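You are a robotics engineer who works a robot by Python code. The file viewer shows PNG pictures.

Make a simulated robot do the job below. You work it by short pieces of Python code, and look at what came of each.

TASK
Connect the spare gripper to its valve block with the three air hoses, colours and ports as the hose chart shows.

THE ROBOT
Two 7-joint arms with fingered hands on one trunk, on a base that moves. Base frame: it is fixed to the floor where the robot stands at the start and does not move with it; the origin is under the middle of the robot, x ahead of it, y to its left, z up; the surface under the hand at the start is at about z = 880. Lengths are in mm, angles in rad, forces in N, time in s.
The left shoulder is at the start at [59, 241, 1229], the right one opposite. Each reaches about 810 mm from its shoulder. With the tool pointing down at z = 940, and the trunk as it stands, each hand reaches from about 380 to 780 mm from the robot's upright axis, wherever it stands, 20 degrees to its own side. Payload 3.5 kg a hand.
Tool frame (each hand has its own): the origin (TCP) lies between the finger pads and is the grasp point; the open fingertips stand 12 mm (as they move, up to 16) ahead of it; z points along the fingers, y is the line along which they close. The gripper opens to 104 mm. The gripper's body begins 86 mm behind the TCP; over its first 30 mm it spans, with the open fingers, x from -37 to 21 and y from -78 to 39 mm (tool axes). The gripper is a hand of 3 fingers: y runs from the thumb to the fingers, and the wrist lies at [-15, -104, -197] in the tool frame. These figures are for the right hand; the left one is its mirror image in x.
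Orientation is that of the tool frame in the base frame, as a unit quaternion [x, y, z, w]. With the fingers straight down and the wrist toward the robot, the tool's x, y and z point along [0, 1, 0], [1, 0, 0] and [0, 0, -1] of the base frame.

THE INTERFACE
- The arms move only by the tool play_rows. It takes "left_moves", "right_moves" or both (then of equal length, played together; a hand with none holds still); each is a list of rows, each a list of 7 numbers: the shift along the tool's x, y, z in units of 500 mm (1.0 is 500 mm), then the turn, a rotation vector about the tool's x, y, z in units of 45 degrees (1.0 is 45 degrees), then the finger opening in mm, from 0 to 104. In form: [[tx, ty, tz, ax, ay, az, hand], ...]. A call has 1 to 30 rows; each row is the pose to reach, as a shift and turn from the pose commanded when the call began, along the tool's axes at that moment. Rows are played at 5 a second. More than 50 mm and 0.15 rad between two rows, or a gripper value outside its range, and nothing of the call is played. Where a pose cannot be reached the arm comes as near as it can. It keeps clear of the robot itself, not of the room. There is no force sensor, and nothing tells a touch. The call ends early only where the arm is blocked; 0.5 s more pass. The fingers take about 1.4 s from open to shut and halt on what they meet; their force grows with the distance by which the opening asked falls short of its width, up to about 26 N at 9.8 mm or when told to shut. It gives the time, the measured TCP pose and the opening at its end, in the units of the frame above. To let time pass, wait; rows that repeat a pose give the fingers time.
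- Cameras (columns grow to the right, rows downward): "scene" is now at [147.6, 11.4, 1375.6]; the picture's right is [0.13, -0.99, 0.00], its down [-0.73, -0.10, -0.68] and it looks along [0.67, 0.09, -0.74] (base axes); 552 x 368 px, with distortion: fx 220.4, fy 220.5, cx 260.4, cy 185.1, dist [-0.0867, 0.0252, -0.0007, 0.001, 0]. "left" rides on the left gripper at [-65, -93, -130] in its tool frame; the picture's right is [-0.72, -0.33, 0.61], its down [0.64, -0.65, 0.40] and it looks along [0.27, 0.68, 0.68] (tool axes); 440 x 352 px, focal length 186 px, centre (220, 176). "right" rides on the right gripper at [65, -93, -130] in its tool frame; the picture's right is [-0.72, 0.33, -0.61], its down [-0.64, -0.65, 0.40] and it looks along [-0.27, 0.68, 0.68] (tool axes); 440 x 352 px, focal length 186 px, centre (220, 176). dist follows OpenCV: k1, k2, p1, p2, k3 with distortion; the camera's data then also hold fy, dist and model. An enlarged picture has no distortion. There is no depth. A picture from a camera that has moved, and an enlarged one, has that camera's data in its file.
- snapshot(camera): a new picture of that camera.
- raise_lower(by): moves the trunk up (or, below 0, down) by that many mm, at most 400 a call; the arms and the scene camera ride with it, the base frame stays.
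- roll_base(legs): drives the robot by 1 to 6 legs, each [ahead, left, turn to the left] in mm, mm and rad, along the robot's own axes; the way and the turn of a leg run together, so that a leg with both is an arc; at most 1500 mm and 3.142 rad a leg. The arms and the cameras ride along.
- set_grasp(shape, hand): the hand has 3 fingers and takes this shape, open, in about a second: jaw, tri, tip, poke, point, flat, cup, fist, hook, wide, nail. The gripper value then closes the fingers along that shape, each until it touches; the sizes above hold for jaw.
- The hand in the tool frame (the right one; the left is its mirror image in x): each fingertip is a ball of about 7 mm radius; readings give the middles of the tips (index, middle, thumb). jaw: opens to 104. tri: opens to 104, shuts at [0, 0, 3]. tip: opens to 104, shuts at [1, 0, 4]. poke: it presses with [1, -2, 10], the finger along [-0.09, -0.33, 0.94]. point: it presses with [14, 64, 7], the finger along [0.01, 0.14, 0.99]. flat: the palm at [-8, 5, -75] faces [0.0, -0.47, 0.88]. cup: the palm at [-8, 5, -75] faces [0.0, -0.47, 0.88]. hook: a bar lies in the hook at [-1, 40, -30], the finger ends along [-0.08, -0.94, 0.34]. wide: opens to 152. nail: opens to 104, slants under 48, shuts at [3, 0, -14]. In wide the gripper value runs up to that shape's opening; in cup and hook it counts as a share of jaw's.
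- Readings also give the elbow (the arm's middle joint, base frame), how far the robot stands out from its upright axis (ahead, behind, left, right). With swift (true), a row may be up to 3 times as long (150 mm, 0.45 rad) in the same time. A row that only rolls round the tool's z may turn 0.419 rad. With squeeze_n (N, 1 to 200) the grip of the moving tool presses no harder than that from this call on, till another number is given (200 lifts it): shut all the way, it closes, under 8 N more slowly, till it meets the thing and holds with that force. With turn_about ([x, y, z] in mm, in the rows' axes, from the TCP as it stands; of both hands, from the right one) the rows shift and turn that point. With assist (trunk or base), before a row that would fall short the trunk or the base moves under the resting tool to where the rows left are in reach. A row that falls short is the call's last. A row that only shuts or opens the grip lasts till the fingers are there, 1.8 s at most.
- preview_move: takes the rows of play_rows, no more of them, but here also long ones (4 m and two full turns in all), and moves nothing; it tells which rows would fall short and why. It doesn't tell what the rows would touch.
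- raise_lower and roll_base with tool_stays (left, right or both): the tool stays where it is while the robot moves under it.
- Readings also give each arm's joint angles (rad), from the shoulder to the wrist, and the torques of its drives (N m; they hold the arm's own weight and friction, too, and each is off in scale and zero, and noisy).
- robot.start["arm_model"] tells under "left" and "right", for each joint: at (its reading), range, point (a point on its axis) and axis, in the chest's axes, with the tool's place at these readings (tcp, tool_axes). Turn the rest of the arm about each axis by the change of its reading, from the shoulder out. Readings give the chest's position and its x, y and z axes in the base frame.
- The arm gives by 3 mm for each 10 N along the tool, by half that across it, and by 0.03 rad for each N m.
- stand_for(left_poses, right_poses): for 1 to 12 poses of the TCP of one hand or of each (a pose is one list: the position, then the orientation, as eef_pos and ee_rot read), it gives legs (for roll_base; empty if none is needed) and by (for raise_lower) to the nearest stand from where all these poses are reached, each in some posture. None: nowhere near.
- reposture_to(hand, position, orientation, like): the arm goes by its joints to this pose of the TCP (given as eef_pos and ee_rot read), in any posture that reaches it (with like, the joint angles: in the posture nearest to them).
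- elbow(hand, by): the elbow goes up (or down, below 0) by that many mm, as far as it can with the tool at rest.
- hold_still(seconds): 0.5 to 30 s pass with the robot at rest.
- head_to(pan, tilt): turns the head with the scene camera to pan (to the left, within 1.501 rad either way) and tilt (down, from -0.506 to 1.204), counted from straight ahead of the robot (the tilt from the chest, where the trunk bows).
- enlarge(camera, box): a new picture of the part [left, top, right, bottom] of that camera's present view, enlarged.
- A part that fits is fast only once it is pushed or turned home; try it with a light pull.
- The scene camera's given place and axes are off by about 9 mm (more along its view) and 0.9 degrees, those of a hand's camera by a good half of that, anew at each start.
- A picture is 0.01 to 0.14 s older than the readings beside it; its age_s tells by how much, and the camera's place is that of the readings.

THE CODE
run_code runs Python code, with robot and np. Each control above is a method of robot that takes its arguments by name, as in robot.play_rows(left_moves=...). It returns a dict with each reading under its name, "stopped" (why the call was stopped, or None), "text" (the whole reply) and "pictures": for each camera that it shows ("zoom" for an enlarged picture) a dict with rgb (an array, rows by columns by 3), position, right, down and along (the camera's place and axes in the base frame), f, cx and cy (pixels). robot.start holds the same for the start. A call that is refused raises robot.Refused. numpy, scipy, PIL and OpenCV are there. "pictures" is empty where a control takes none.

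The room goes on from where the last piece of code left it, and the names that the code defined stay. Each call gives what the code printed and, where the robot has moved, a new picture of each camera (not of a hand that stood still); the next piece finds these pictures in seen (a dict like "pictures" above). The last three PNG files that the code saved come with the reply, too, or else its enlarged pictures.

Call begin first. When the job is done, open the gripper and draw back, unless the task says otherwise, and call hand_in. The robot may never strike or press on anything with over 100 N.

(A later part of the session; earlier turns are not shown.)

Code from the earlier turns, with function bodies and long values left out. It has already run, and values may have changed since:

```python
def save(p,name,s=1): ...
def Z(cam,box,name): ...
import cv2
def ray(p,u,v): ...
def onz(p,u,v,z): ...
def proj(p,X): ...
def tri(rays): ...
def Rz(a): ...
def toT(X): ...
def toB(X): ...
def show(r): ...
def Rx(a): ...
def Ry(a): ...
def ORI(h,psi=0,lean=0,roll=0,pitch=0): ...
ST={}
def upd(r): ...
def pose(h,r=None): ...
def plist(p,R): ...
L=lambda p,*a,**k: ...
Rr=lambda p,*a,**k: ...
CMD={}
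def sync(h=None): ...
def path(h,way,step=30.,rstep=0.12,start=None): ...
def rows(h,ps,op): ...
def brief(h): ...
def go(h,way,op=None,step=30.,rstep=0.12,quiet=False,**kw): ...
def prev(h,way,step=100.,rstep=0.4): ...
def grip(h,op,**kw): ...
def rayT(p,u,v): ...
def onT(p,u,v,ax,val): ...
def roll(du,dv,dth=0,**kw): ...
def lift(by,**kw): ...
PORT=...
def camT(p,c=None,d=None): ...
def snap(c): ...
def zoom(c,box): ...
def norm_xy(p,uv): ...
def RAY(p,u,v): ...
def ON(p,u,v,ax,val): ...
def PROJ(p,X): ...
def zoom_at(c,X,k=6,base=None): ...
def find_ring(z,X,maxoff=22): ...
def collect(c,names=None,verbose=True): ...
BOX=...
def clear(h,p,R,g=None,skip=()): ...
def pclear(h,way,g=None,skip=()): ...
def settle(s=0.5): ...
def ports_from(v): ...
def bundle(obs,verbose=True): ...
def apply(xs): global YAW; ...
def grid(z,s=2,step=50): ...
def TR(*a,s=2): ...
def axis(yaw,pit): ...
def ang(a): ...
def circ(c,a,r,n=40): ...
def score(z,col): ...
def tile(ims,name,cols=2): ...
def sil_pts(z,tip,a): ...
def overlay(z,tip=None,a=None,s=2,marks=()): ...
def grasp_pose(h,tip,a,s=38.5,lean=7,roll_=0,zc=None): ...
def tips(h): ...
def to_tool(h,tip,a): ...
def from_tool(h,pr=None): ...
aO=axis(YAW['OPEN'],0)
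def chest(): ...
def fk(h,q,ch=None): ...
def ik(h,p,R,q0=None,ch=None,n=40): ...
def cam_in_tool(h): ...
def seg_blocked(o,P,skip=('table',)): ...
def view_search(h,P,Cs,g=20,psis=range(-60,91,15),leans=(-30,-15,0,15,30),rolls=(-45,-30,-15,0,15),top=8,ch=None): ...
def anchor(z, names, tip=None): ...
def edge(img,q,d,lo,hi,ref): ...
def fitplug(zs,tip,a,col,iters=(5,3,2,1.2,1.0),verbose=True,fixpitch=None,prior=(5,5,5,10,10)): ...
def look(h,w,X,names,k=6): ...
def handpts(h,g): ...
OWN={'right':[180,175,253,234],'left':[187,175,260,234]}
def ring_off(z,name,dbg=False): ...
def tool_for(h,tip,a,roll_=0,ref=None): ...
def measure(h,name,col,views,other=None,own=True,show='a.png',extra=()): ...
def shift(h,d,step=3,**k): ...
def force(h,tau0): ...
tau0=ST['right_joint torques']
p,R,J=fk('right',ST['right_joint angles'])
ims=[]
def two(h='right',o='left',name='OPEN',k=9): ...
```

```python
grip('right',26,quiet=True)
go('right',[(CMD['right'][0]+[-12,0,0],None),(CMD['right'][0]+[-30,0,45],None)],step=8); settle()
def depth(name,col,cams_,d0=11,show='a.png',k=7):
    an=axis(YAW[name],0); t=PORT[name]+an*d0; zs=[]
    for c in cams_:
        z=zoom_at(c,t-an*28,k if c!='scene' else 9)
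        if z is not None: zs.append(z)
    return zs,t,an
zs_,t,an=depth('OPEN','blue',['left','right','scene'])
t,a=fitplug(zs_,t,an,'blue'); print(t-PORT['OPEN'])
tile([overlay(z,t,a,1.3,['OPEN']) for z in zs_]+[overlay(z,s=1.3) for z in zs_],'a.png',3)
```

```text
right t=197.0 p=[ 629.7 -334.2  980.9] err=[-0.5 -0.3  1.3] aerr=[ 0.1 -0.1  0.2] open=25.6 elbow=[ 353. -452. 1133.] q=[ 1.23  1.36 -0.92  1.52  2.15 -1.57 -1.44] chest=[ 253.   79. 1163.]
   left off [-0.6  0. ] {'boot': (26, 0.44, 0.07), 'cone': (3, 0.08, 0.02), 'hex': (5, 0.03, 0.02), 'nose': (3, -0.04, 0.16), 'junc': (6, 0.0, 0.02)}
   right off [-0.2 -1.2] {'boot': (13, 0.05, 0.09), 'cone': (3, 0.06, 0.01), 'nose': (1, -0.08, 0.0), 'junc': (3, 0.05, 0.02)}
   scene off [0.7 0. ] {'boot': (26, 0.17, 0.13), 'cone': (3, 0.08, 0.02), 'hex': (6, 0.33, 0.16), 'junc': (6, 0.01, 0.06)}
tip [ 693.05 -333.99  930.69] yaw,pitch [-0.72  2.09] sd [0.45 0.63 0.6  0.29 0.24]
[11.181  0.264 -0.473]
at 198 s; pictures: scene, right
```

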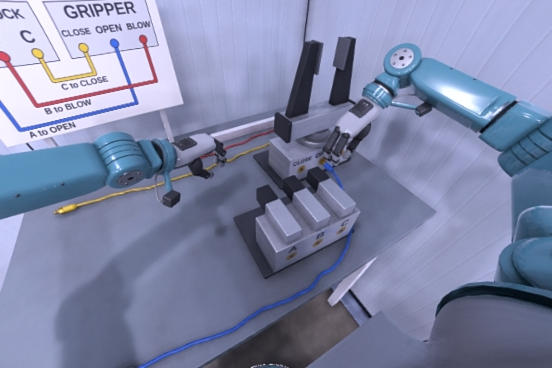

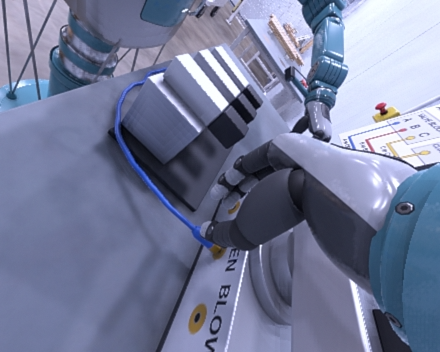

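View /workdir/runs/start0/a.png

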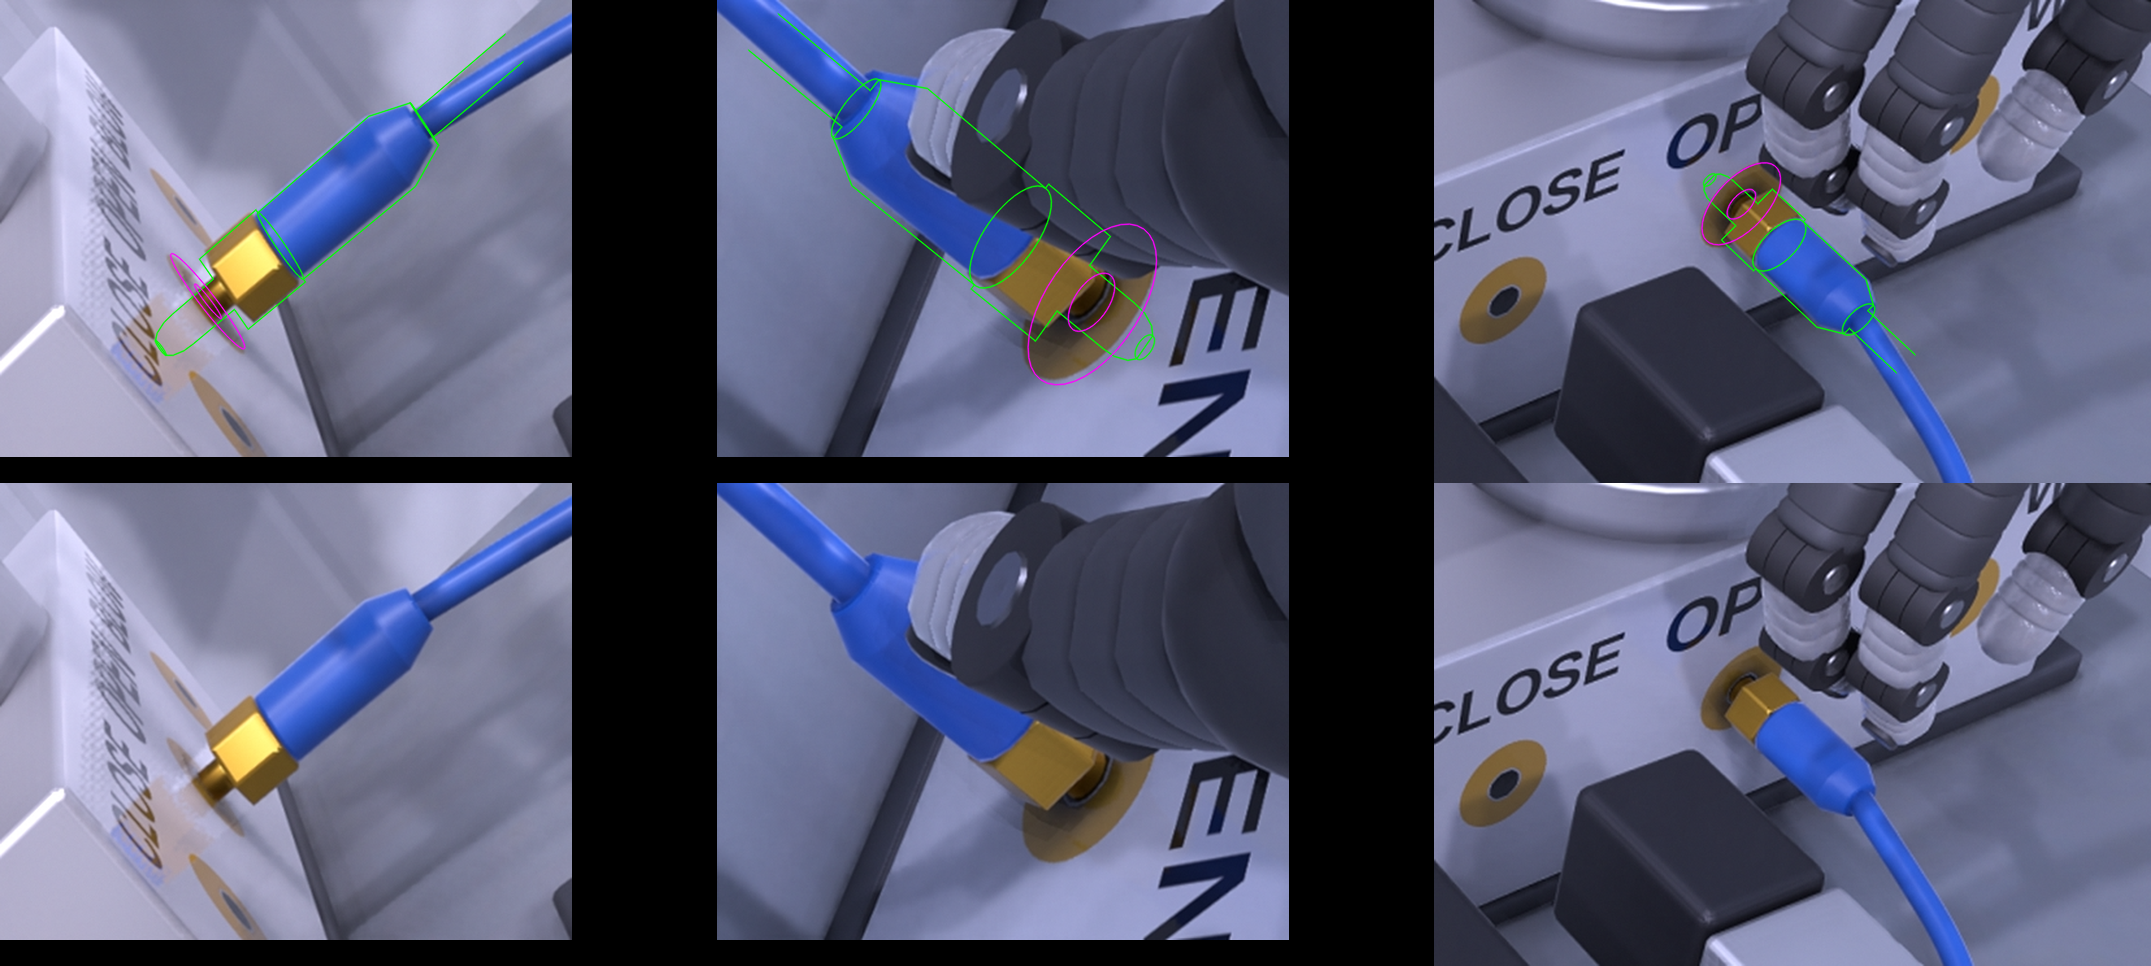

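```python
upd(robot.set_grasp(shape='tip',hand='right')); grip('right',30,quiet=True)
def push_pose(h,name,d,s=49,lean=8,roll_=0,dz=0):
    an=axis(YAW[name],0); R=ORI(h,YAW[name],lean,roll_); c=PORT[name]+an*(d-s)+[0,0,dz]
    return c-R@np.array([0.3*(1 if h=='right' else -1),-0.3,3.2]),R
sync('right')
pp,Rp=push_pose('right','OPEN',10.5,49,8,2,-1.0)
print(pclear('right',[(pp+[0,0,25],Rp),(pp,Rp),(pp+aO*8,Rp)],30))
go('right',[(pp+[0,0,25],Rp),(pp,Rp)],step=8); settle(); brief('right'); tau0=ST['right_joint torques']
ims=[];two()
grip('right',0,squeeze_n=12); settle(); print(ST['right_fingertips'],force('right',tau0)); two(); tile(ims,'a.png')
```

```text
(12.0, 'grip', 4)
right t=202.8 p=[ 642.5 -333.1  933.8] err=[-0.8  1.4  0.4] aerr=[ 0.2  0.3 -0.1] open=27.4 elbow=[ 351. -451. 1123.] q=[ 1.13  1.36 -0.94  1.52  2.12 -1.41 -1.55] chest=[ 254.   79. 1163.]
right t=203.3 p=[ 642.2 -333.   934.1] err=[-1.   1.5  0.7] aerr=[ 0.2  0.2 -0. ] open=27.4 elbow=[ 353. -450. 1123.] q=[ 1.13  1.36 -0.94  1.52  2.12 -1.41 -1.55] chest=[ 254.   79. 1163.]
right t=204.9 p=[ 642.3 -333.7  933.2] err=[-0.9  0.8 -0.2] aerr=[ 0.2  0.2 -0. ] open=10.3 elbow=[ 353. -450. 1123.] q=[ 1.12  1.36 -0.94  1.52  2.12 -1.41 -1.55] chest=[ 253.   79. 1163.]
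[[1.7, 10.5, 3.9], [-8.8, -2.9, -55.3], [0.1, -13.6, 2.8]] [ 1.9  0.7 -0.8]
at 205 s; pictures: scene, right, a.png
```

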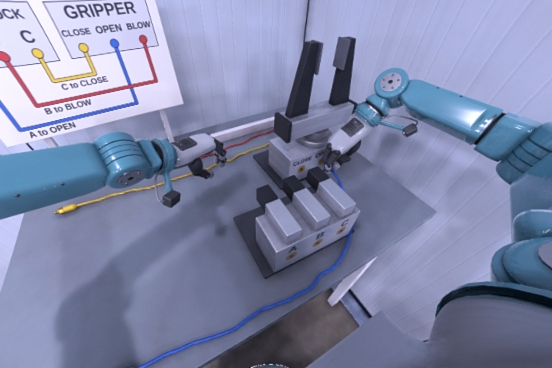

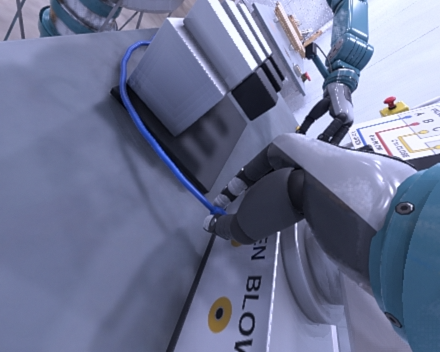

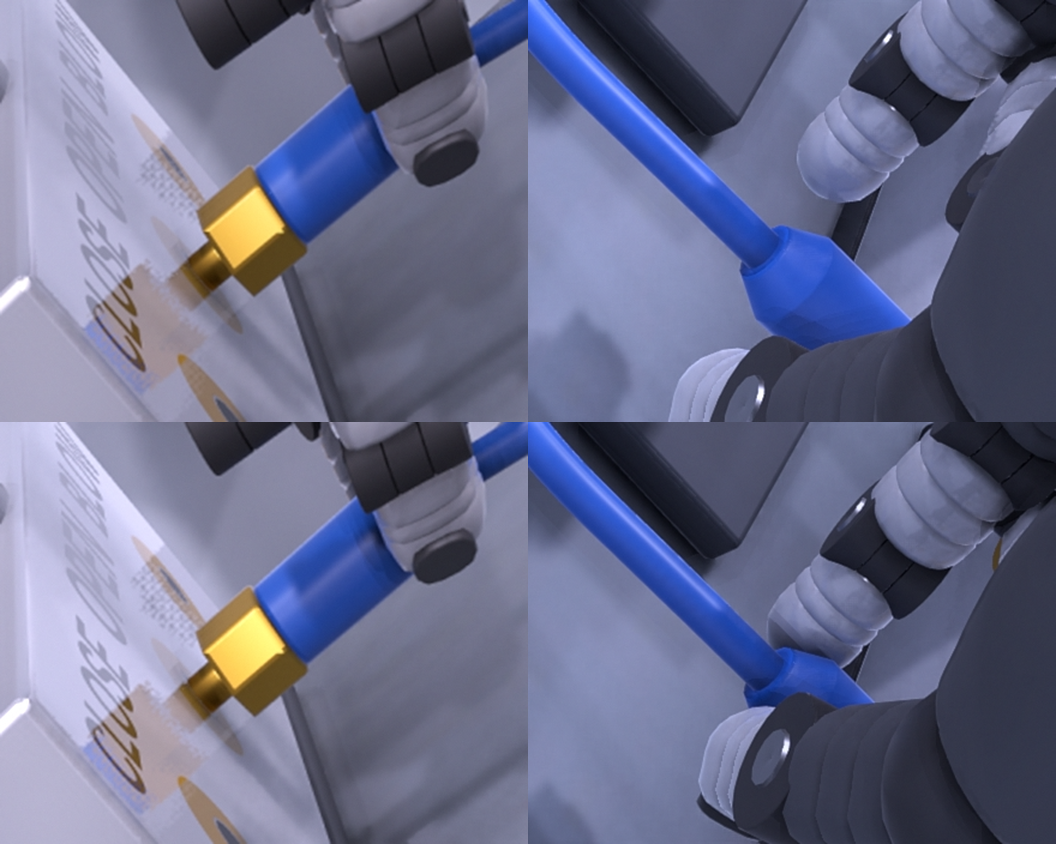

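```python
ims=[]
for k in range(3):
    shift('right',aO*4,step=2,squeeze_n=20); print('F',force('right',tau0),np.round(np.array(ST['right_joint torques'])-tau0,2)); two()
tile(ims[0::2]+ims[1::2],'a.png',3)
```

```text
right t=206.3 p=[ 643.2 -334.7  932.7] err=[-4.  -0.2 -0.7] aerr=[0.1 0.4 0.1] open=8.4 elbow=[ 354. -449. 1121.] q=[ 1.13  1.35 -0.94  1.51  2.12 -1.42 -1.55] chest=[ 252.   79. 1161.]
F [10.   1.4 -2.1] [ 1.61 -2.73  1.39 -1.36 -0.15  1.33 -0.28]
right t=207.0 p=[ 643.7 -333.8  934.4] err=[-7.5  0.6  1. ] aerr=[0.2 0.6 0.2] open=8.4 elbow=[ 355. -450. 1120.] q=[ 1.14  1.34 -0.94  1.5   2.11 -1.43 -1.55] chest=[ 251.   80. 1162.]
F [16.3  1.1 -2.4] [ 3.04 -3.76  2.54 -2.24 -0.5   2.34 -0.41]
right t=207.9 p=[ 648.6 -334.4  932.6] err=[-6.7  0.  -0.8] aerr=[0.1 0.6 0.2] open=8.4 elbow=[ 361. -449. 1118.] q=[ 1.14  1.32 -0.94  1.48  2.1  -1.44 -1.55] chest=[ 252.   80. 1162.]
F [16.6  0.5 -2.8] [ 3.33 -3.55  1.95 -2.29 -0.71  2.47 -0.44]
at 208 s; pictures: scene, right, a.png
```

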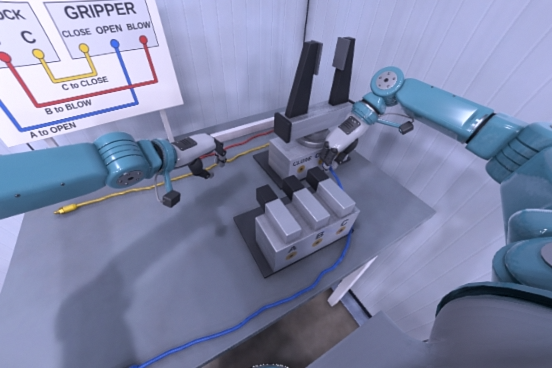

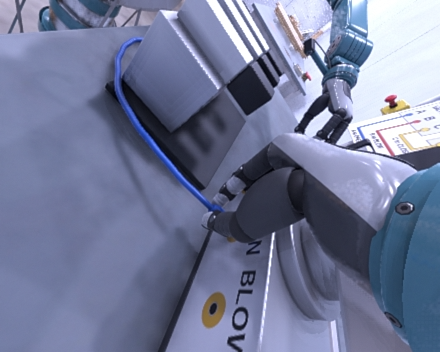

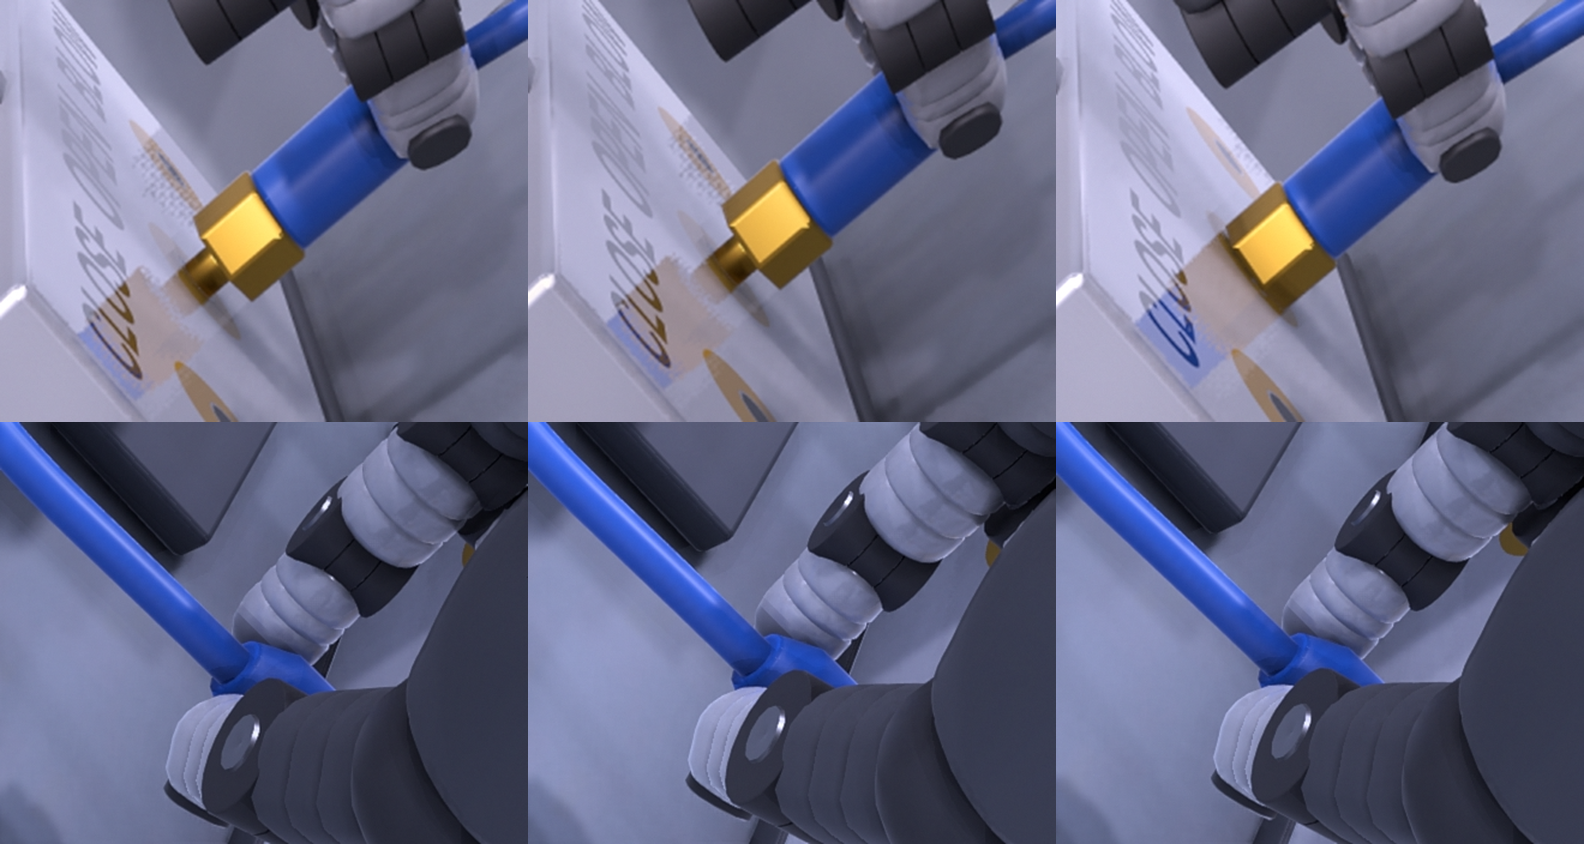

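```python
ims=[]
shift('right',-aO*7,step=2); print('F',force('right',tau0))
shift('right',-aO*4.5,step=2); settle(); brief('right'); print('F',force('right',tau0)); two()
shift('right',aO*4,step=2,quiet=True); grip('right',28,quiet=True)
go('right',[(CMD['right'][0]+[-6,0,12],None),(CMD['right'][0]+[-30,0,60],None)],step=10); settle()
ims.append(overlay(zoom_at('left',PORT['OPEN']-aO*12,9),s=1.2))
tile(ims,'a.png',3)
```

```text
right t=212.0 p=[ 648.7 -334.   933.4] err=[0.4 0.5 0. ] aerr=[-0.1  0.1 -0.1] open=8.4 elbow=[ 358. -450. 1120.] q=[ 1.13  1.34 -0.93  1.5   2.11 -1.43 -1.55] chest=[ 253.   79. 1162.]
F [2.1 0.8 0.3]
right t=213.1 p=[ 644.9 -333.7  932.5] err=[ 1.2  0.8 -0.9] aerr=[ 0.2  0.3 -0.2] open=7.4 elbow=[ 349. -451. 1120.] q=[ 1.12  1.36 -0.93  1.52  2.12 -1.41 -1.55] chest=[ 253.   79. 1162.]
right t=213.6 p=[ 645.2 -333.8  932.7] err=[ 1.5  0.7 -0.7] aerr=[ 0.2  0.2 -0. ] open=7.5 elbow=[ 355. -448. 1124.] q=[ 1.12  1.36 -0.93  1.52  2.12 -1.41 -1.55] chest=[ 253.   79. 1162.]
F [-0.8  1.3  0.7]
right t=217.7 p=[ 617.8 -334.5  993.8] err=[ 0.1 -0.   0.4] aerr=[ 0.2  0.1 -0. ] open=28.0 elbow=[ 331. -455. 1142.] q=[ 1.18  1.45 -0.86  1.63  2.17 -1.5  -1.45] chest=[ 253.   80. 1162.]
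at 218 s; pictures: scene, right, a.png
```

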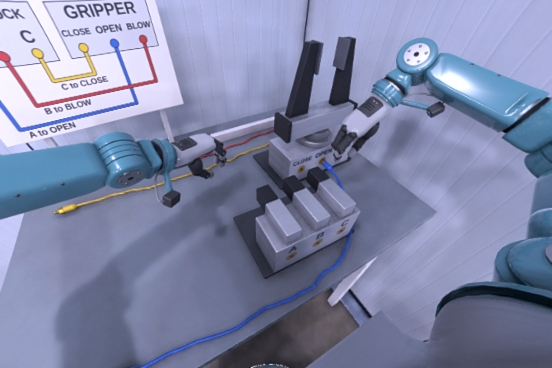

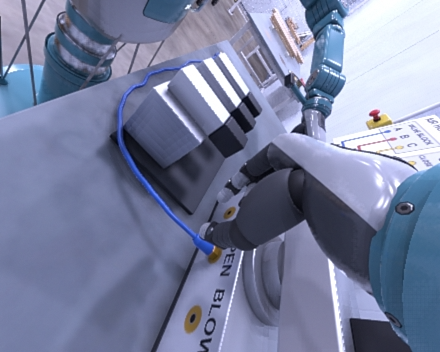

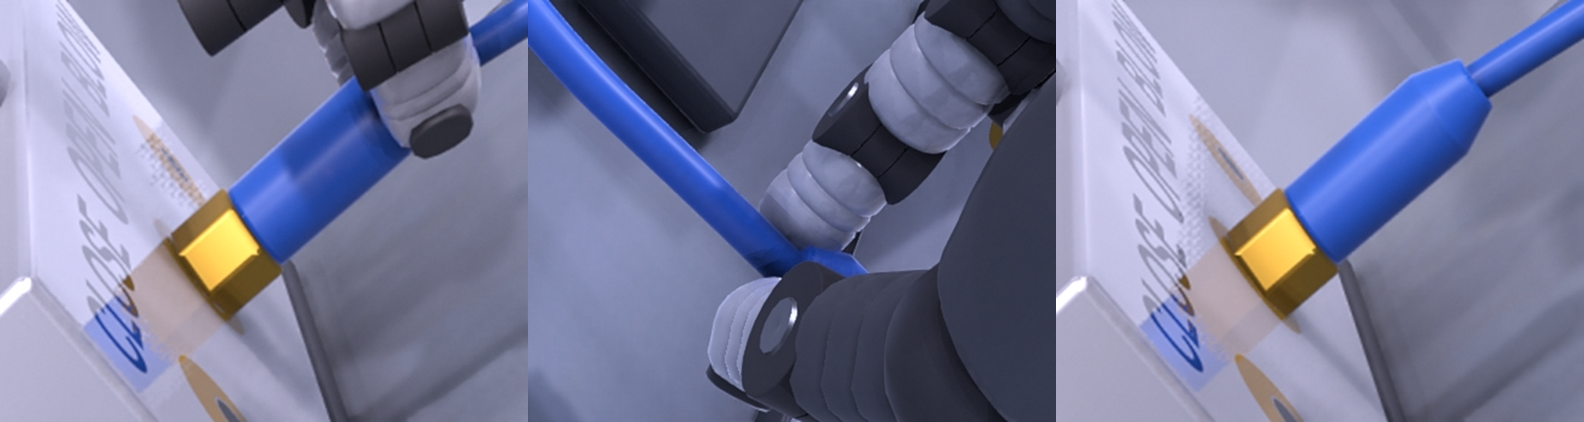

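```python
def pull_test(h,name,view,roll_=2,lean=10,k=9,amount=4.5,approach=True):
    an=axis(YAW[name],0); pp,Rp=push_pose(h,name,14,40,lean,roll_,0)
    way=([(pp+[-5,0,25],Rp)] if approach else [])+[(pp,Rp)]
    print(pclear(h,way,26))
    go(h,way,op=26,step=10,quiet=True); grip(h,0,squeeze_n=15,quiet=True); settle(); tau=ST[h+'_joint torques']; brief(h)
    a=overlay(zoom_at(view,PORT[name]-an*12,k),s=1.2)
    shift(h,-an*amount,step=1.5,quiet=True); settle(); brief(h); print('pull F',force(h,tau))
    b=overlay(zoom_at(view,PORT[name]-an*12,k),s=1.2)
    shift(h,an*amount,step=2,quiet=True); grip(h,28,quiet=True)
    go(h,[(CMD[h][0]+[-6,0,14],None),(CMD[h][0]+[-28,0,60],None)],step=12,quiet=True); settle()
    c=overlay(zoom_at(view,PORT[name]-an*12,k),s=1.2); tile([a,b,c],'c.png',3)
pull_test('right','OPEN','left')
```

```text
(8.1, 'grip', 1)
right t=222.5 p=[ 655.6 -335.1  933.3] err=[-0.  -0.7 -1.1] aerr=[-0.4  0.3  0.1] open=9.3 elbow=[ 360. -453. 1123.] q=[ 1.17  1.34 -0.97  1.5   2.11 -1.4  -1.57] chest=[ 254.   80. 1160.]
right t=223.9 p=[ 653.8 -334.5  934.6] err=[ 2.7 -0.1  0.2] aerr=[-0.2 -0.2 -0.4] open=8.9 elbow=[ 352. -450. 1124.] q=[ 1.16  1.36 -0.97  1.52  2.12 -1.37 -1.57] chest=[ 253.   79. 1160.]
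pull F [-9.3  0.5  0.7]
at 229 s; pictures: scene, right, c.png
```

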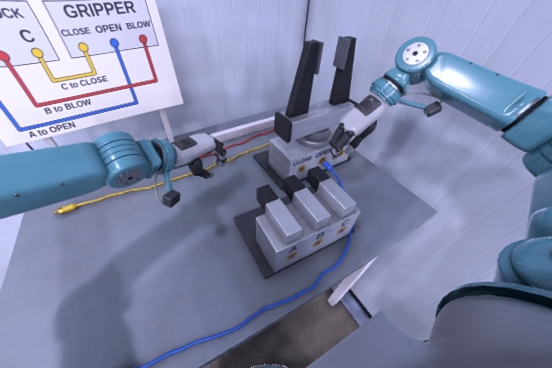

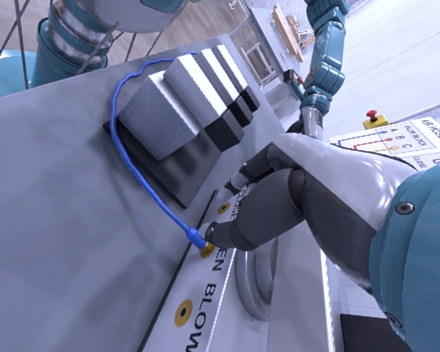

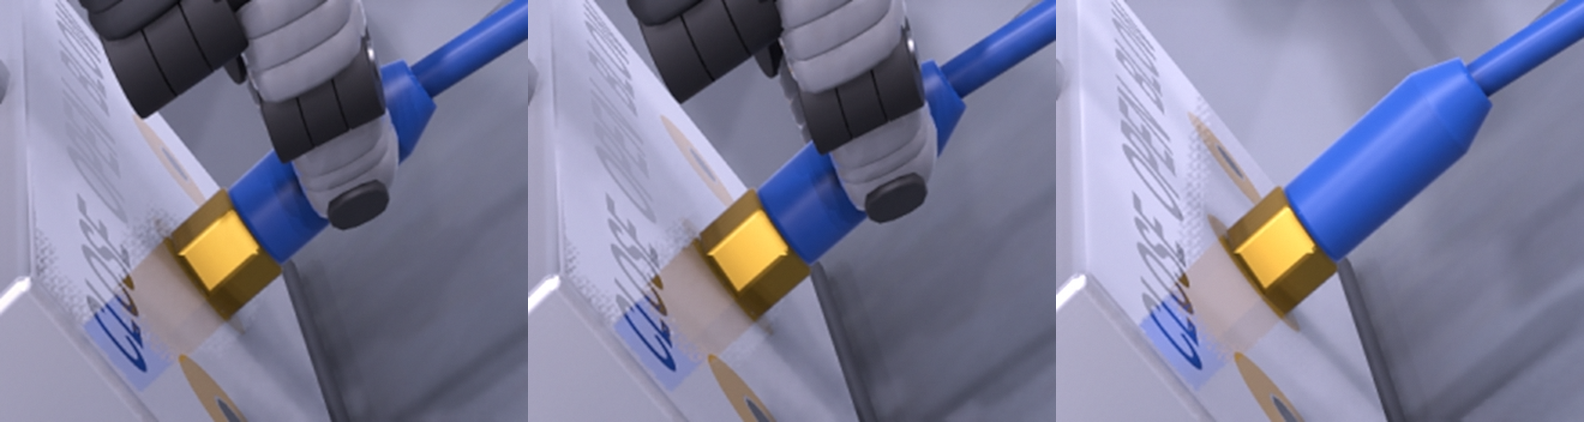

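```python
X=[595,-225,990]
s1=zoom_at('scene',X,4);s2=zoom_at('right',X,3)
go('left',[([761,-60,1050],ORI('left',35,0,-10))],quiet=True); settle()
s3=zoom_at('left',[600,-180,990],3)
save(s1,'a.png',2);save(s2,'b.png',2);save(snap('left'),'c.png',2)
```

```text
at 231 s; pictures: scene, left, a.png, b.png, c.png
```

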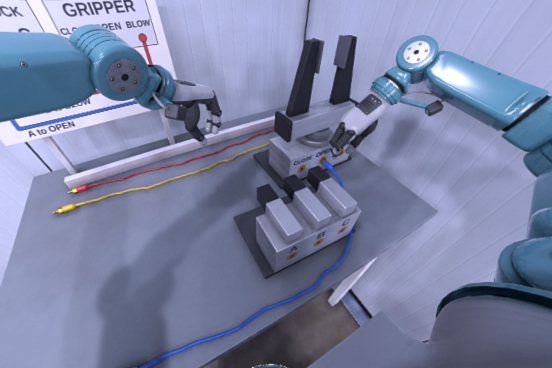

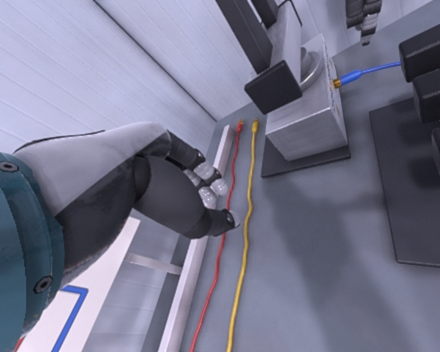

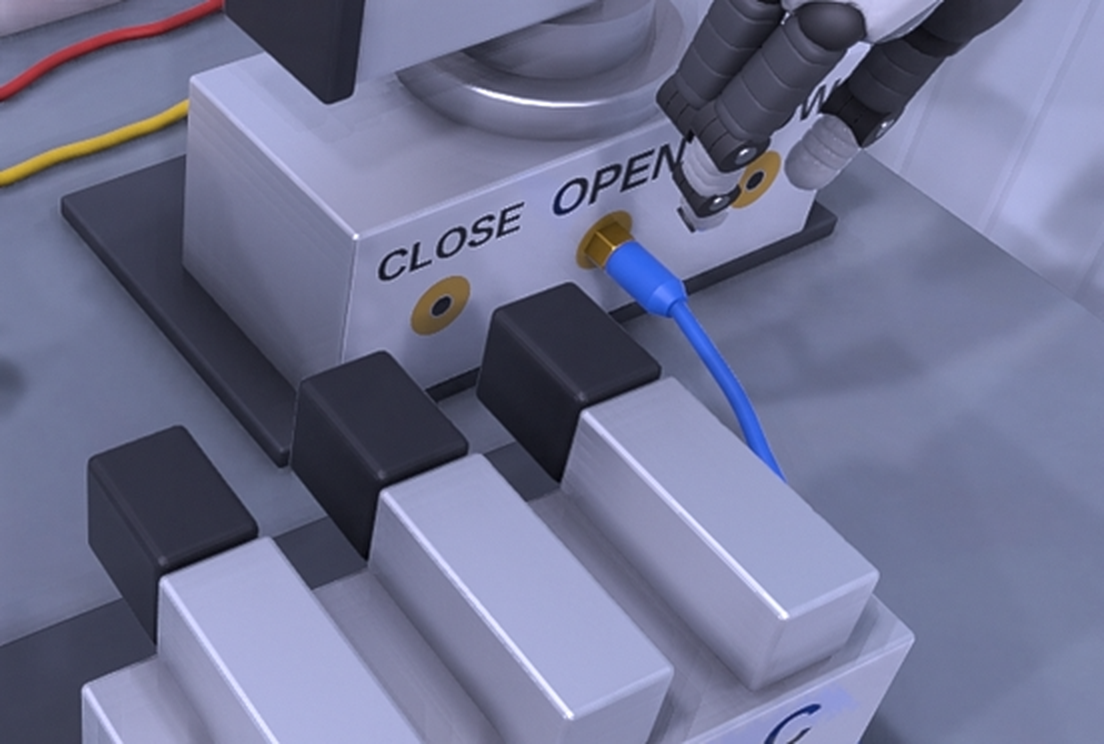

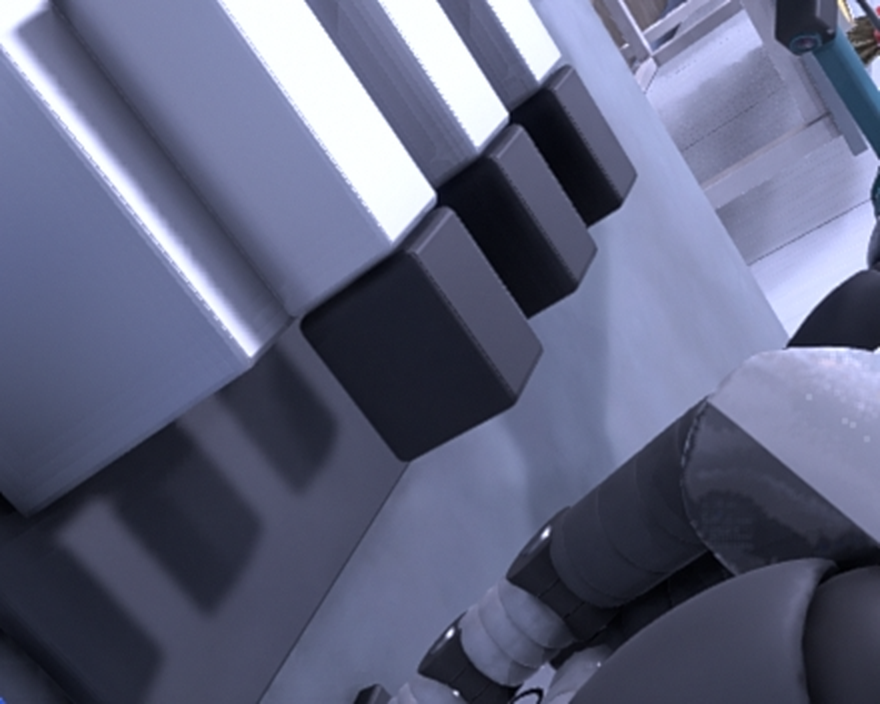

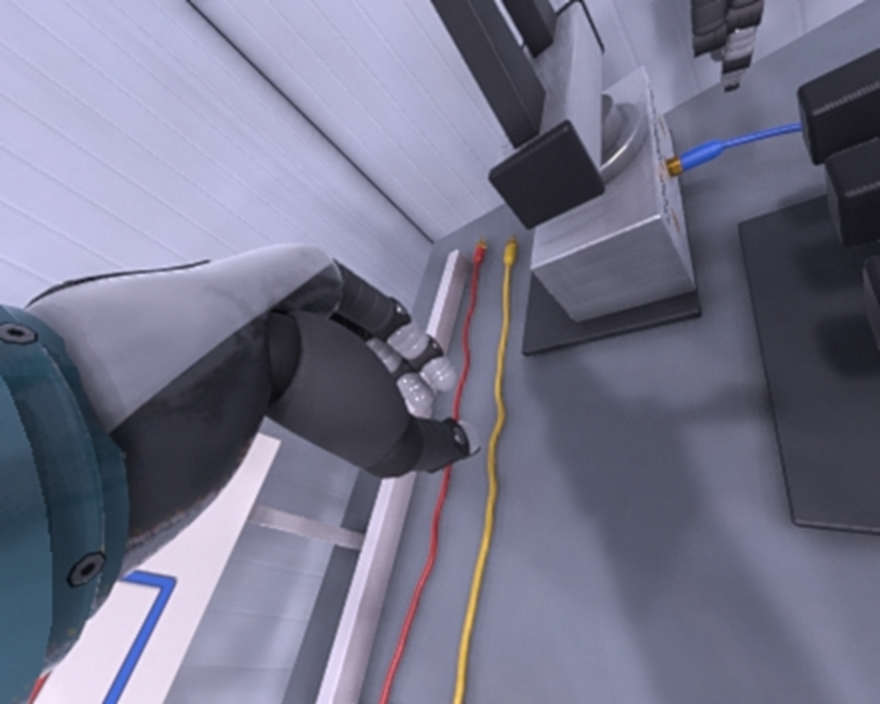

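```python
print('solC back top R',TR((s1,572,282),(s2,517,402)),'L',TR((s1,495,308),(s2,542,347)))
print('solC cap front top R',TR((s1,662,372),(s2,413,252)),'body top back R',TR((s1,672,377),(s2,392,242)))
print('valve top back R',ON(s2,125,179,2,976))
Lp=snap('left')
for n,uv in dict(redtip=(484,240),redback=(477,266),yeltip=(514,236),yelback=(509,267),bar=(460,262),gpl_bl=(523,352),gpl_fl=(700,312),vpl_br=(739,224),vpl_bl=(792,524)).items(): print(n,ON(Lp,uv[0]/2,uv[1]/2,2,889).round(0))
r=robot.head_to(pan=0.15,tilt=0.75); S=snap('scene'); save(S,'a.png',2)
def trace(p,col,z=885,n=14):
    sc=score(p,col); ys,xs=np.where(sc>0.02); o,R=camT(p); d=np.c_[norm_xy(p,np.c_[xs,ys]),np.ones(len(xs))]@R.T
    P=o+d*((z-o[2])/d[:,2])[:,None]; P=P[(d[:,2]<0)&(P[:,0]>380)&(P[:,0]<1000)&(abs(P[:,1])<520)]; return P
for col in('yellow','red','blue'):
    P=trace(S,col); print(col,[(v,round(float(np.median(P[abs(P[:,1]-v)<8,0])))) for v in range(-150,360,50) if (abs(P[:,1]-v)<8).any()],'vmax',P[:,1].max().round())
```

```text
solC back top R (array([ 607.6, -241.5, 1006.8]), [0.48, 0.48]) L (array([ 608.2, -216.5, 1006.8]), [0.19, 0.19])
solC cap front top R (array([ 570.1, -239.8, 1006.3]), [1.21, 1.21]) body top back R (array([ 566.9, -241.4, 1005.3]), [0.16, 0.16])
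valve top back R [ 566.94 -261.81  976.  ]
redtip [ 939. -431.  889.]
redback [ 940. -377.  889.]
yeltip [ 881. -406.  889.]
yelback [ 879. -346.  889.]
bar [ 981. -405.  889.]
gpl_bl [ 839. -205.  889.]
gpl_fl [ 681. -205.  889.]
vpl_br [ 647. -283.  889.]
vpl_bl [655. -55. 889.]
yellow [(-150, 862), (-100, 861), (-50, 853), (0, 856), (50, 857), (100, 858), (150, 869), (200, 878), (250, 878), (300, 892)] vmax 340.0
red [(300, 954)] vmax 294.0
blue [(-150, 449), (-100, 441), (-50, 443), (0, 446), (50, 445), (100, 455), (150, 460), (200, 460)] vmax 221.0
at 232 s; pictures: scene, a.png
```

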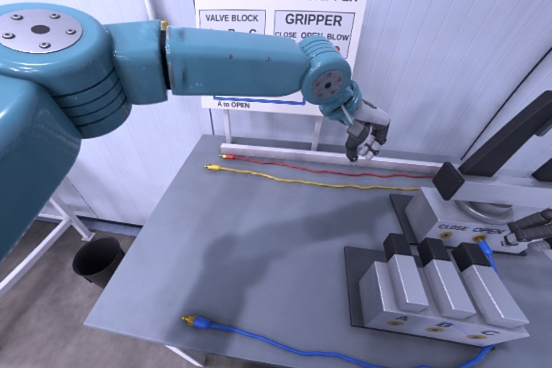

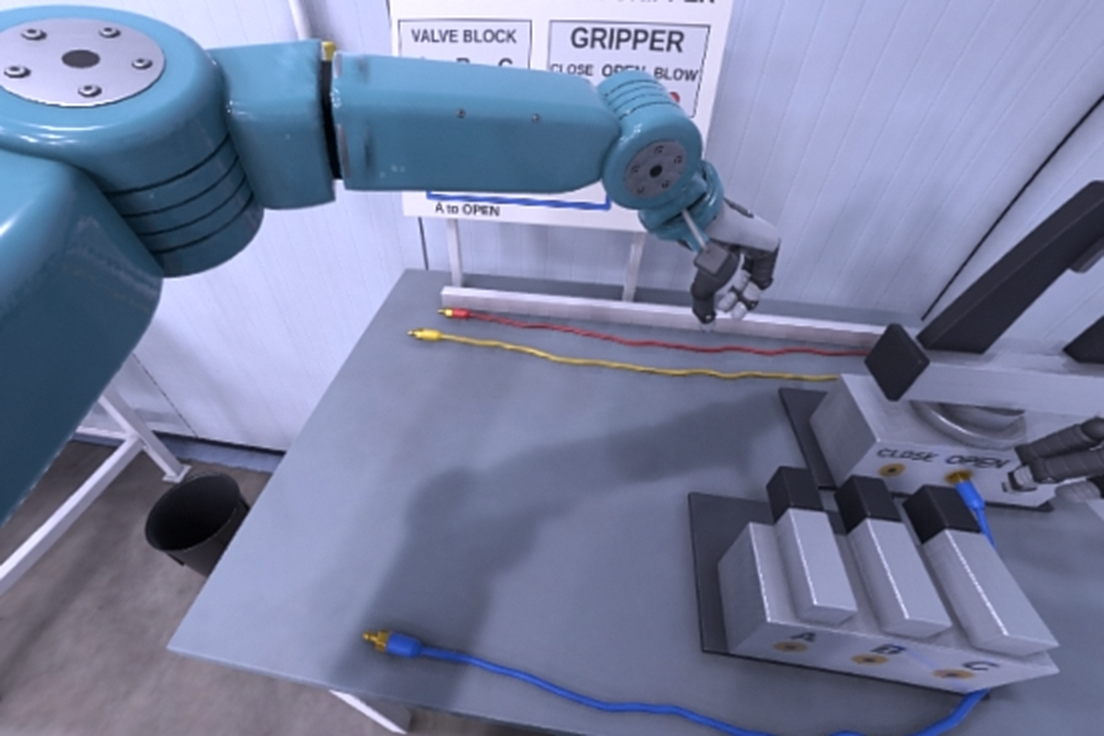

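```python
BOX.update({'valve':([488,-263,880],[572,-70,977]),'vplate':([485,-284,880],[656,-50,891]),'gplate':([679,-461,880],[841,-204,891]),
'solA':([500,-122,976],[612,-92,1008]),'solB':([498,-182,976],[610,-152,1008]),'solC':([496,-243,976],[609,-212,1008]),'plugOPEN':([625,-343,915],[682,-325,940]),'bar':([962,-420,880],[1010,320,910])})
def segclear(a,b,r):
    S=a+np.linspace(0,1,25)[:,None]*(b-a); best=(1e9,None)
    for n,(lo,hi) in BOX.items():
        d=(np.linalg.norm(np.maximum(np.maximum(np.array(lo)-S,S-np.array(hi)),0),axis=1)-r).min()
        if d<best[0]: best=(round(float(d)),n)
    return best
def armclear(h,way=None):
    q=np.array(ST[h+'_joint angles']); out=[]; emax=0
    for p,R in (path(h,way,40,0.2) if way else [pose(h)]):
        q,e,J=ik(h,p,R,q); emax=max(emax,e); out.append(min(segclear(J[3][0],J[5][0],50),segclear(J[1][0],J[3][0],70)))
    return min(out),round(emax,1)
def safe(h,way,g=None,m=10,skip=('table',),**k):
    c=pclear(h,way,g if g is not None else k.get('op'),skip); a=armclear(h,way); print('clear hand',c,'arm',a)
    assert c[0]>m and a[0][0]>5,'too tight'
    return go(h,way,**k)
sync()
safe('left',[([700,100,1080],ORI('left',40,0,0)),([620,420,1080],ORI('left',60,0,0))],step=40)
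way=[([590,-330,1050],ORI('right',-30,0,0)),([640,-100,1060],ORI('right',-70,0,0)),([800,-60,1010],ORI('right',-90,0,5)),([857,-60,950],ORI('right',-90,0,5))]
prev('right',way)
safe('right',way,step=30); upd(robot.set_grasp(shape='tri',hand='right')); grip('right',26); print(armclear('right'))
```

```text
clear hand (143.7, 'cross', 3) arm ((241, 'table'), np.float64(0.0))
left t=235.3 p=[ 621.6  421.1 1077.2] err=[ 1.6  1.1 -2.8] aerr=[-0.6 -0.1 -0.2] open=20.4 elbow=[ 313.  617. 1180.] q=[ 2.49  1.52 -1.91  2.12  1.76 -1.25  0.1 ] chest=[ 254.   80. 1159.]
preview right 8 : every row is in reach
right fingertips at the last pose, as now bent (base frame): [[865.0, 169.0, 949.0], [839.0, 152.0, 999.0], [823.0, 158.0, 946.0]]
clear hand (33.5, 'solC', 0) arm ((15, 'solC'), np.float64(0.2))
right t=240.1 p=[857.9 -60.3 952.9] err=[ 0.9 -0.3  2.9] aerr=[0.2 0.1 0.1] open=27.2 elbow=[ 543. -274. 1090.] q=[ 1.45  0.47 -1.19  1.45  0.72 -1.31  0.92] chest=[ 253.   80. 1163.]
right t=243.2 p=[858.9 -60.9 951.1] err=[ 1.9 -0.9  1.1] aerr=[ 0.2 -0.   0.1] open=25.5 elbow=[ 545. -277. 1092.] q=[ 1.45  0.47 -1.19  1.45  0.71 -1.31  0.92] chest=[ 253.   80. 1163.]
((18, 'solC'), np.float64(0.0))
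at 243 s; pictures: scene, right, left
```

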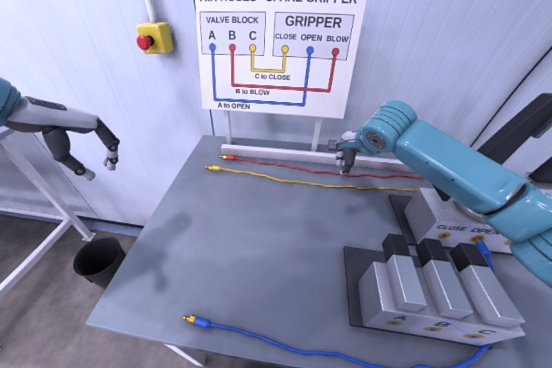

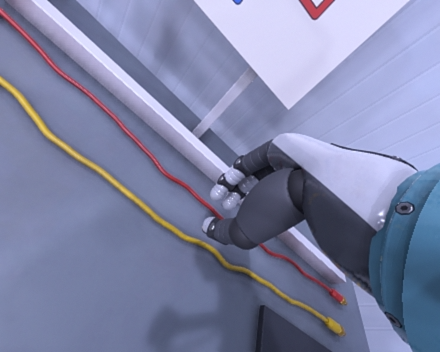

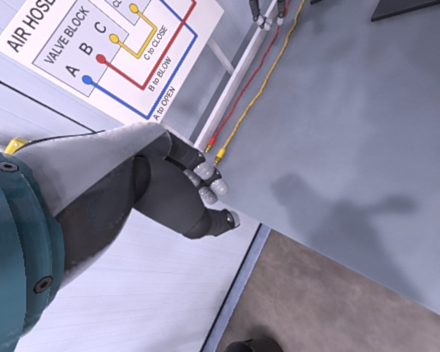

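```python
r=upd(robot.elbow(hand='right',by=100)); print(r['text'][:200] if r['stopped'] else ''); settle(); brief('right'); print(armclear('right'))
def score(z,col):
    im=cv2.GaussianBlur(z['rgb'].astype(np.float32),(0,0),0.7); R,G,B=im[...,0],im[...,1],im[...,2]; S=R+G+B+30
    if col=='brass': return np.minimum((R-B)/S-0.03,(G-B)/S+0.0)
    if col=='blue': return (B-R)/S-0.2
    if col=='red': return (R-np.maximum(G,B))/S-0.1
    if col=='yellow': return np.minimum((R-B)/S-0.05,(G-B)/S-0.02)
Rp_=snap('right')
for col in('yellow','red'):
    P=trace(Rp_,col,884.7); print(col,[(v,round(float(np.median(P[abs(P[:,1]-v)<4,0])),1)) for v in range(-120,40,15) if (abs(P[:,1]-v)<4).any()])
S=snap('scene');P=trace(S,'yellow',884.7); print([(v,round(float(np.median(P[abs(P[:,1]-v)<4,0])),1)) for v in range(-120,40,15) if (abs(P[:,1]-v)<4).any()])
save(Rp_,'a.png',2)
```

```text
right t=245.2 p=[859.1 -60.6 951.1] err=[ 2.1 -0.6  1.1] aerr=[ 0.2 -0.   0.1] open=27.1 elbow=[ 547. -277. 1191.] q=[ 1.9   0.49 -1.88  1.46  1.04 -0.98  1.22] chest=[ 254.   80. 1161.]
((51, 'gfingL'), np.float64(0.0))
yellow [(-120, 859.3), (-105, 861.9), (-90, 860.0), (-75, 856.2), (-60, 853.2), (-45, 853.2), (-30, 852.4), (-15, 853.4), (0, 854.9), (15, 855.7), (30, 856.7)]
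red [(-105, 911.5), (-90, 912.3), (-75, 913.8), (-60, 913.4), (-45, 915.7), (-30, 915.6), (-15, 912.5), (0, 910.8), (15, 914.4), (30, 918.6)]
[(-120, 857.7), (-105, 862.0), (-90, 859.5), (-75, 854.9), (-60, 852.7), (-45, 852.7), (-30, 850.4), (-15, 852.1), (0, 854.6), (15, 856.1), (30, 856.3)]
at 245 s; pictures: scene, a.png
```

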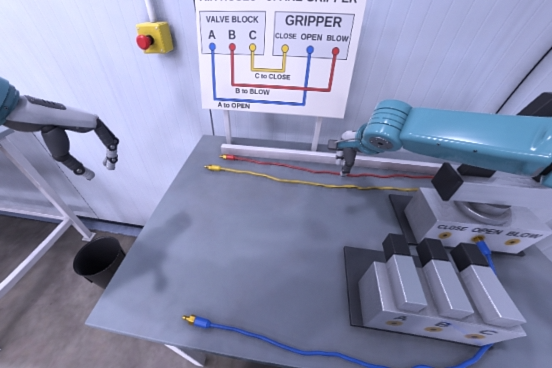

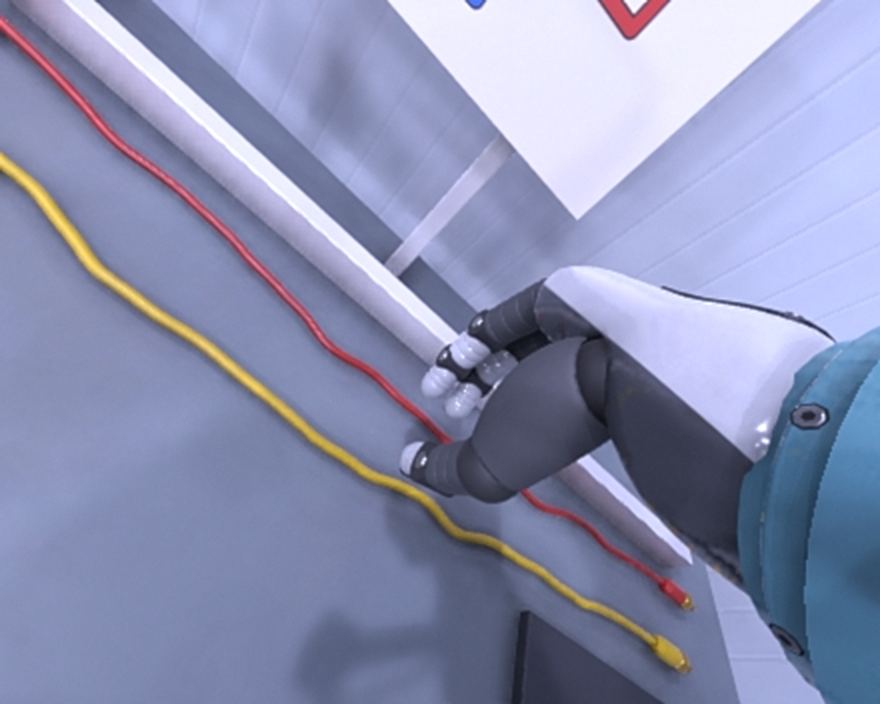

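```python
sync()
R_=ORI('right',-90,0,2.5)
safe('right',[([853,-45,905],R_)],op=22,step=15); go('right',[([853,-45,891.3],R_)],step=4); print(tips('right').round(1))
grip('right',0,squeeze_n=8); settle(); brief('right'); ims=[zoom('right',OWN['right'])['rgb']]
go('right',[([850,-40,894],None),([815,5,894],ORI('right',-85,0,2.5))],step=8); settle(); brief('right'); ims.append(zoom('right',OWN['right'])['rgb']); tile(ims,'a.png')
```

```text
clear hand (76.6, 'bar', 3) arm ((55, 'gfingL'), np.float64(0.0))
right t=246.4 p=[851.7 -45.5 904.7] err=[-1.3 -0.5 -0.3] aerr=[-0.1 -0.   0.1] open=20.4 elbow=[ 557. -261. 1175.] q=[ 1.81  0.42 -1.91  1.4   1.01 -0.96  1.25] chest=[ 252.   80. 1164.]
right t=247.7 p=[852.8 -46.4 892.5] err=[-0.2 -1.4  1.2] aerr=[ 0.1 -0.   0.1] open=20.8 elbow=[ 558. -261. 1167.] q=[ 1.78  0.42 -1.91  1.38  0.99 -0.94  1.26] chest=[ 251.   80. 1164.]
[[871.  -36.3 889.4]
 [871.2 -55.5 889.8]
 [833.7 -46.3 889. ]]
right t=249.1 p=[851.9 -45.7 895.4] err=[-1.1 -0.7  4.1] aerr=[-0.1 -0.4  0. ] open=0.1 elbow=[ 561. -262. 1165.] q=[ 1.79  0.42 -1.91  1.39  0.99 -0.94  1.26] chest=[ 251.   80. 1164.]
right t=249.7 p=[851.5 -45.2 894.9] err=[-1.5 -0.2  3.6] aerr=[-0.  -0.3  0.1] open=0.1 elbow=[ 561. -262. 1165.] q=[ 1.79  0.42 -1.91  1.39  0.99 -0.94  1.26] chest=[ 251.   80. 1164.]
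right t=251.9 p=[814.3   5.4 894.4] err=[-0.7  0.4  0.4] aerr=[ 0.  -0.1 -0. ] open=0.1 elbow=[ 564. -246. 1172.] q=[ 1.82  0.38 -1.92  1.54  0.94 -1.    1.37] chest=[ 253.   80. 1160.]
right t=252.4 p=[814.3   5.5 894.4] err=[-0.7  0.5  0.4] aerr=[ 0.2 -0.1 -0. ] open=0.1 elbow=[ 564. -246. 1172.] q=[ 1.82  0.38 -1.92  1.54  0.94 -1.    1.37] chest=[ 253.   80. 1160.]
at 252 s; pictures: scene, right, a.png
```

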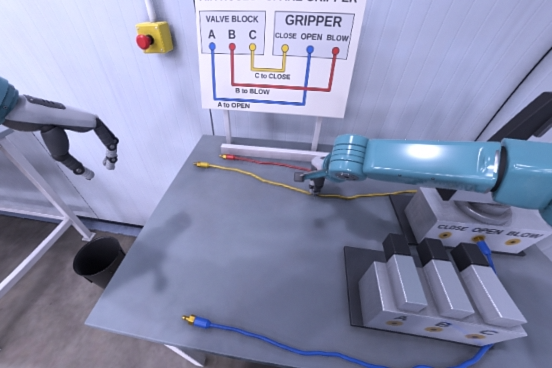

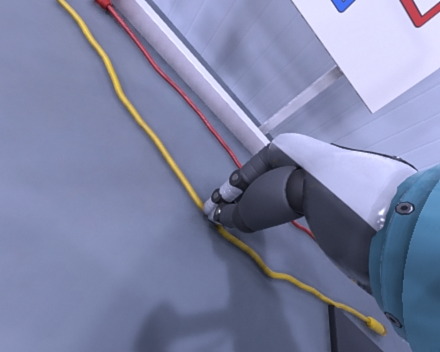

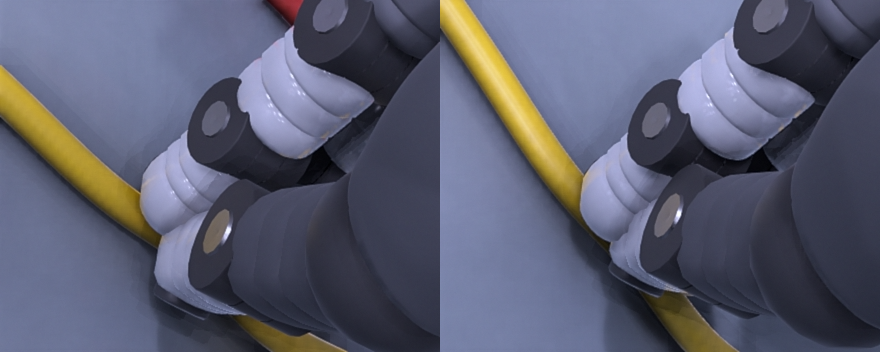

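```python
S=snap('scene')
for n,uv in dict(bl=(203,135),fl=(84,324),yeltip=(194,164),yelback=(208,165),redtip=(219,156)).items(): print(n,ON(S,*uv,2,882 if len(n)==2 else 889).round(0))
P=trace(S,'yellow',884.7); print([(v,round(float(np.median(P[abs(P[:,1]-v)<6,0])))) for v in range(-300,400,40) if (abs(P[:,1]-v)<6).any()])
Rp_=snap('right'); print('R tip',ON(Rp_,385,333,2,889),'R back',ON(Rp_,367,319,2,889))
save(zoom_at('scene',[880,330,889],4),'a.png',1.5)
```

```text
bl [1073.  418.  882.]
fl [420. 416. 882.]
yeltip [885. 380. 889.]
yelback [887. 334. 889.]
redtip [938. 314. 889.]
[(-300, 717), (-260, 864), (-220, 849), (-180, 837), (-140, 829), (-100, 816), (-60, 814), (-20, 809), (60, 824), (100, 837), (140, 845), (180, 861), (220, 465), (260, 883), (300, 942), (340, 891), (380, 896)]
R tip [ 876.198 -352.68   889.   ] R back [ 868.762 -296.204  889.   ]
at 252 s; pictures: a.png
```

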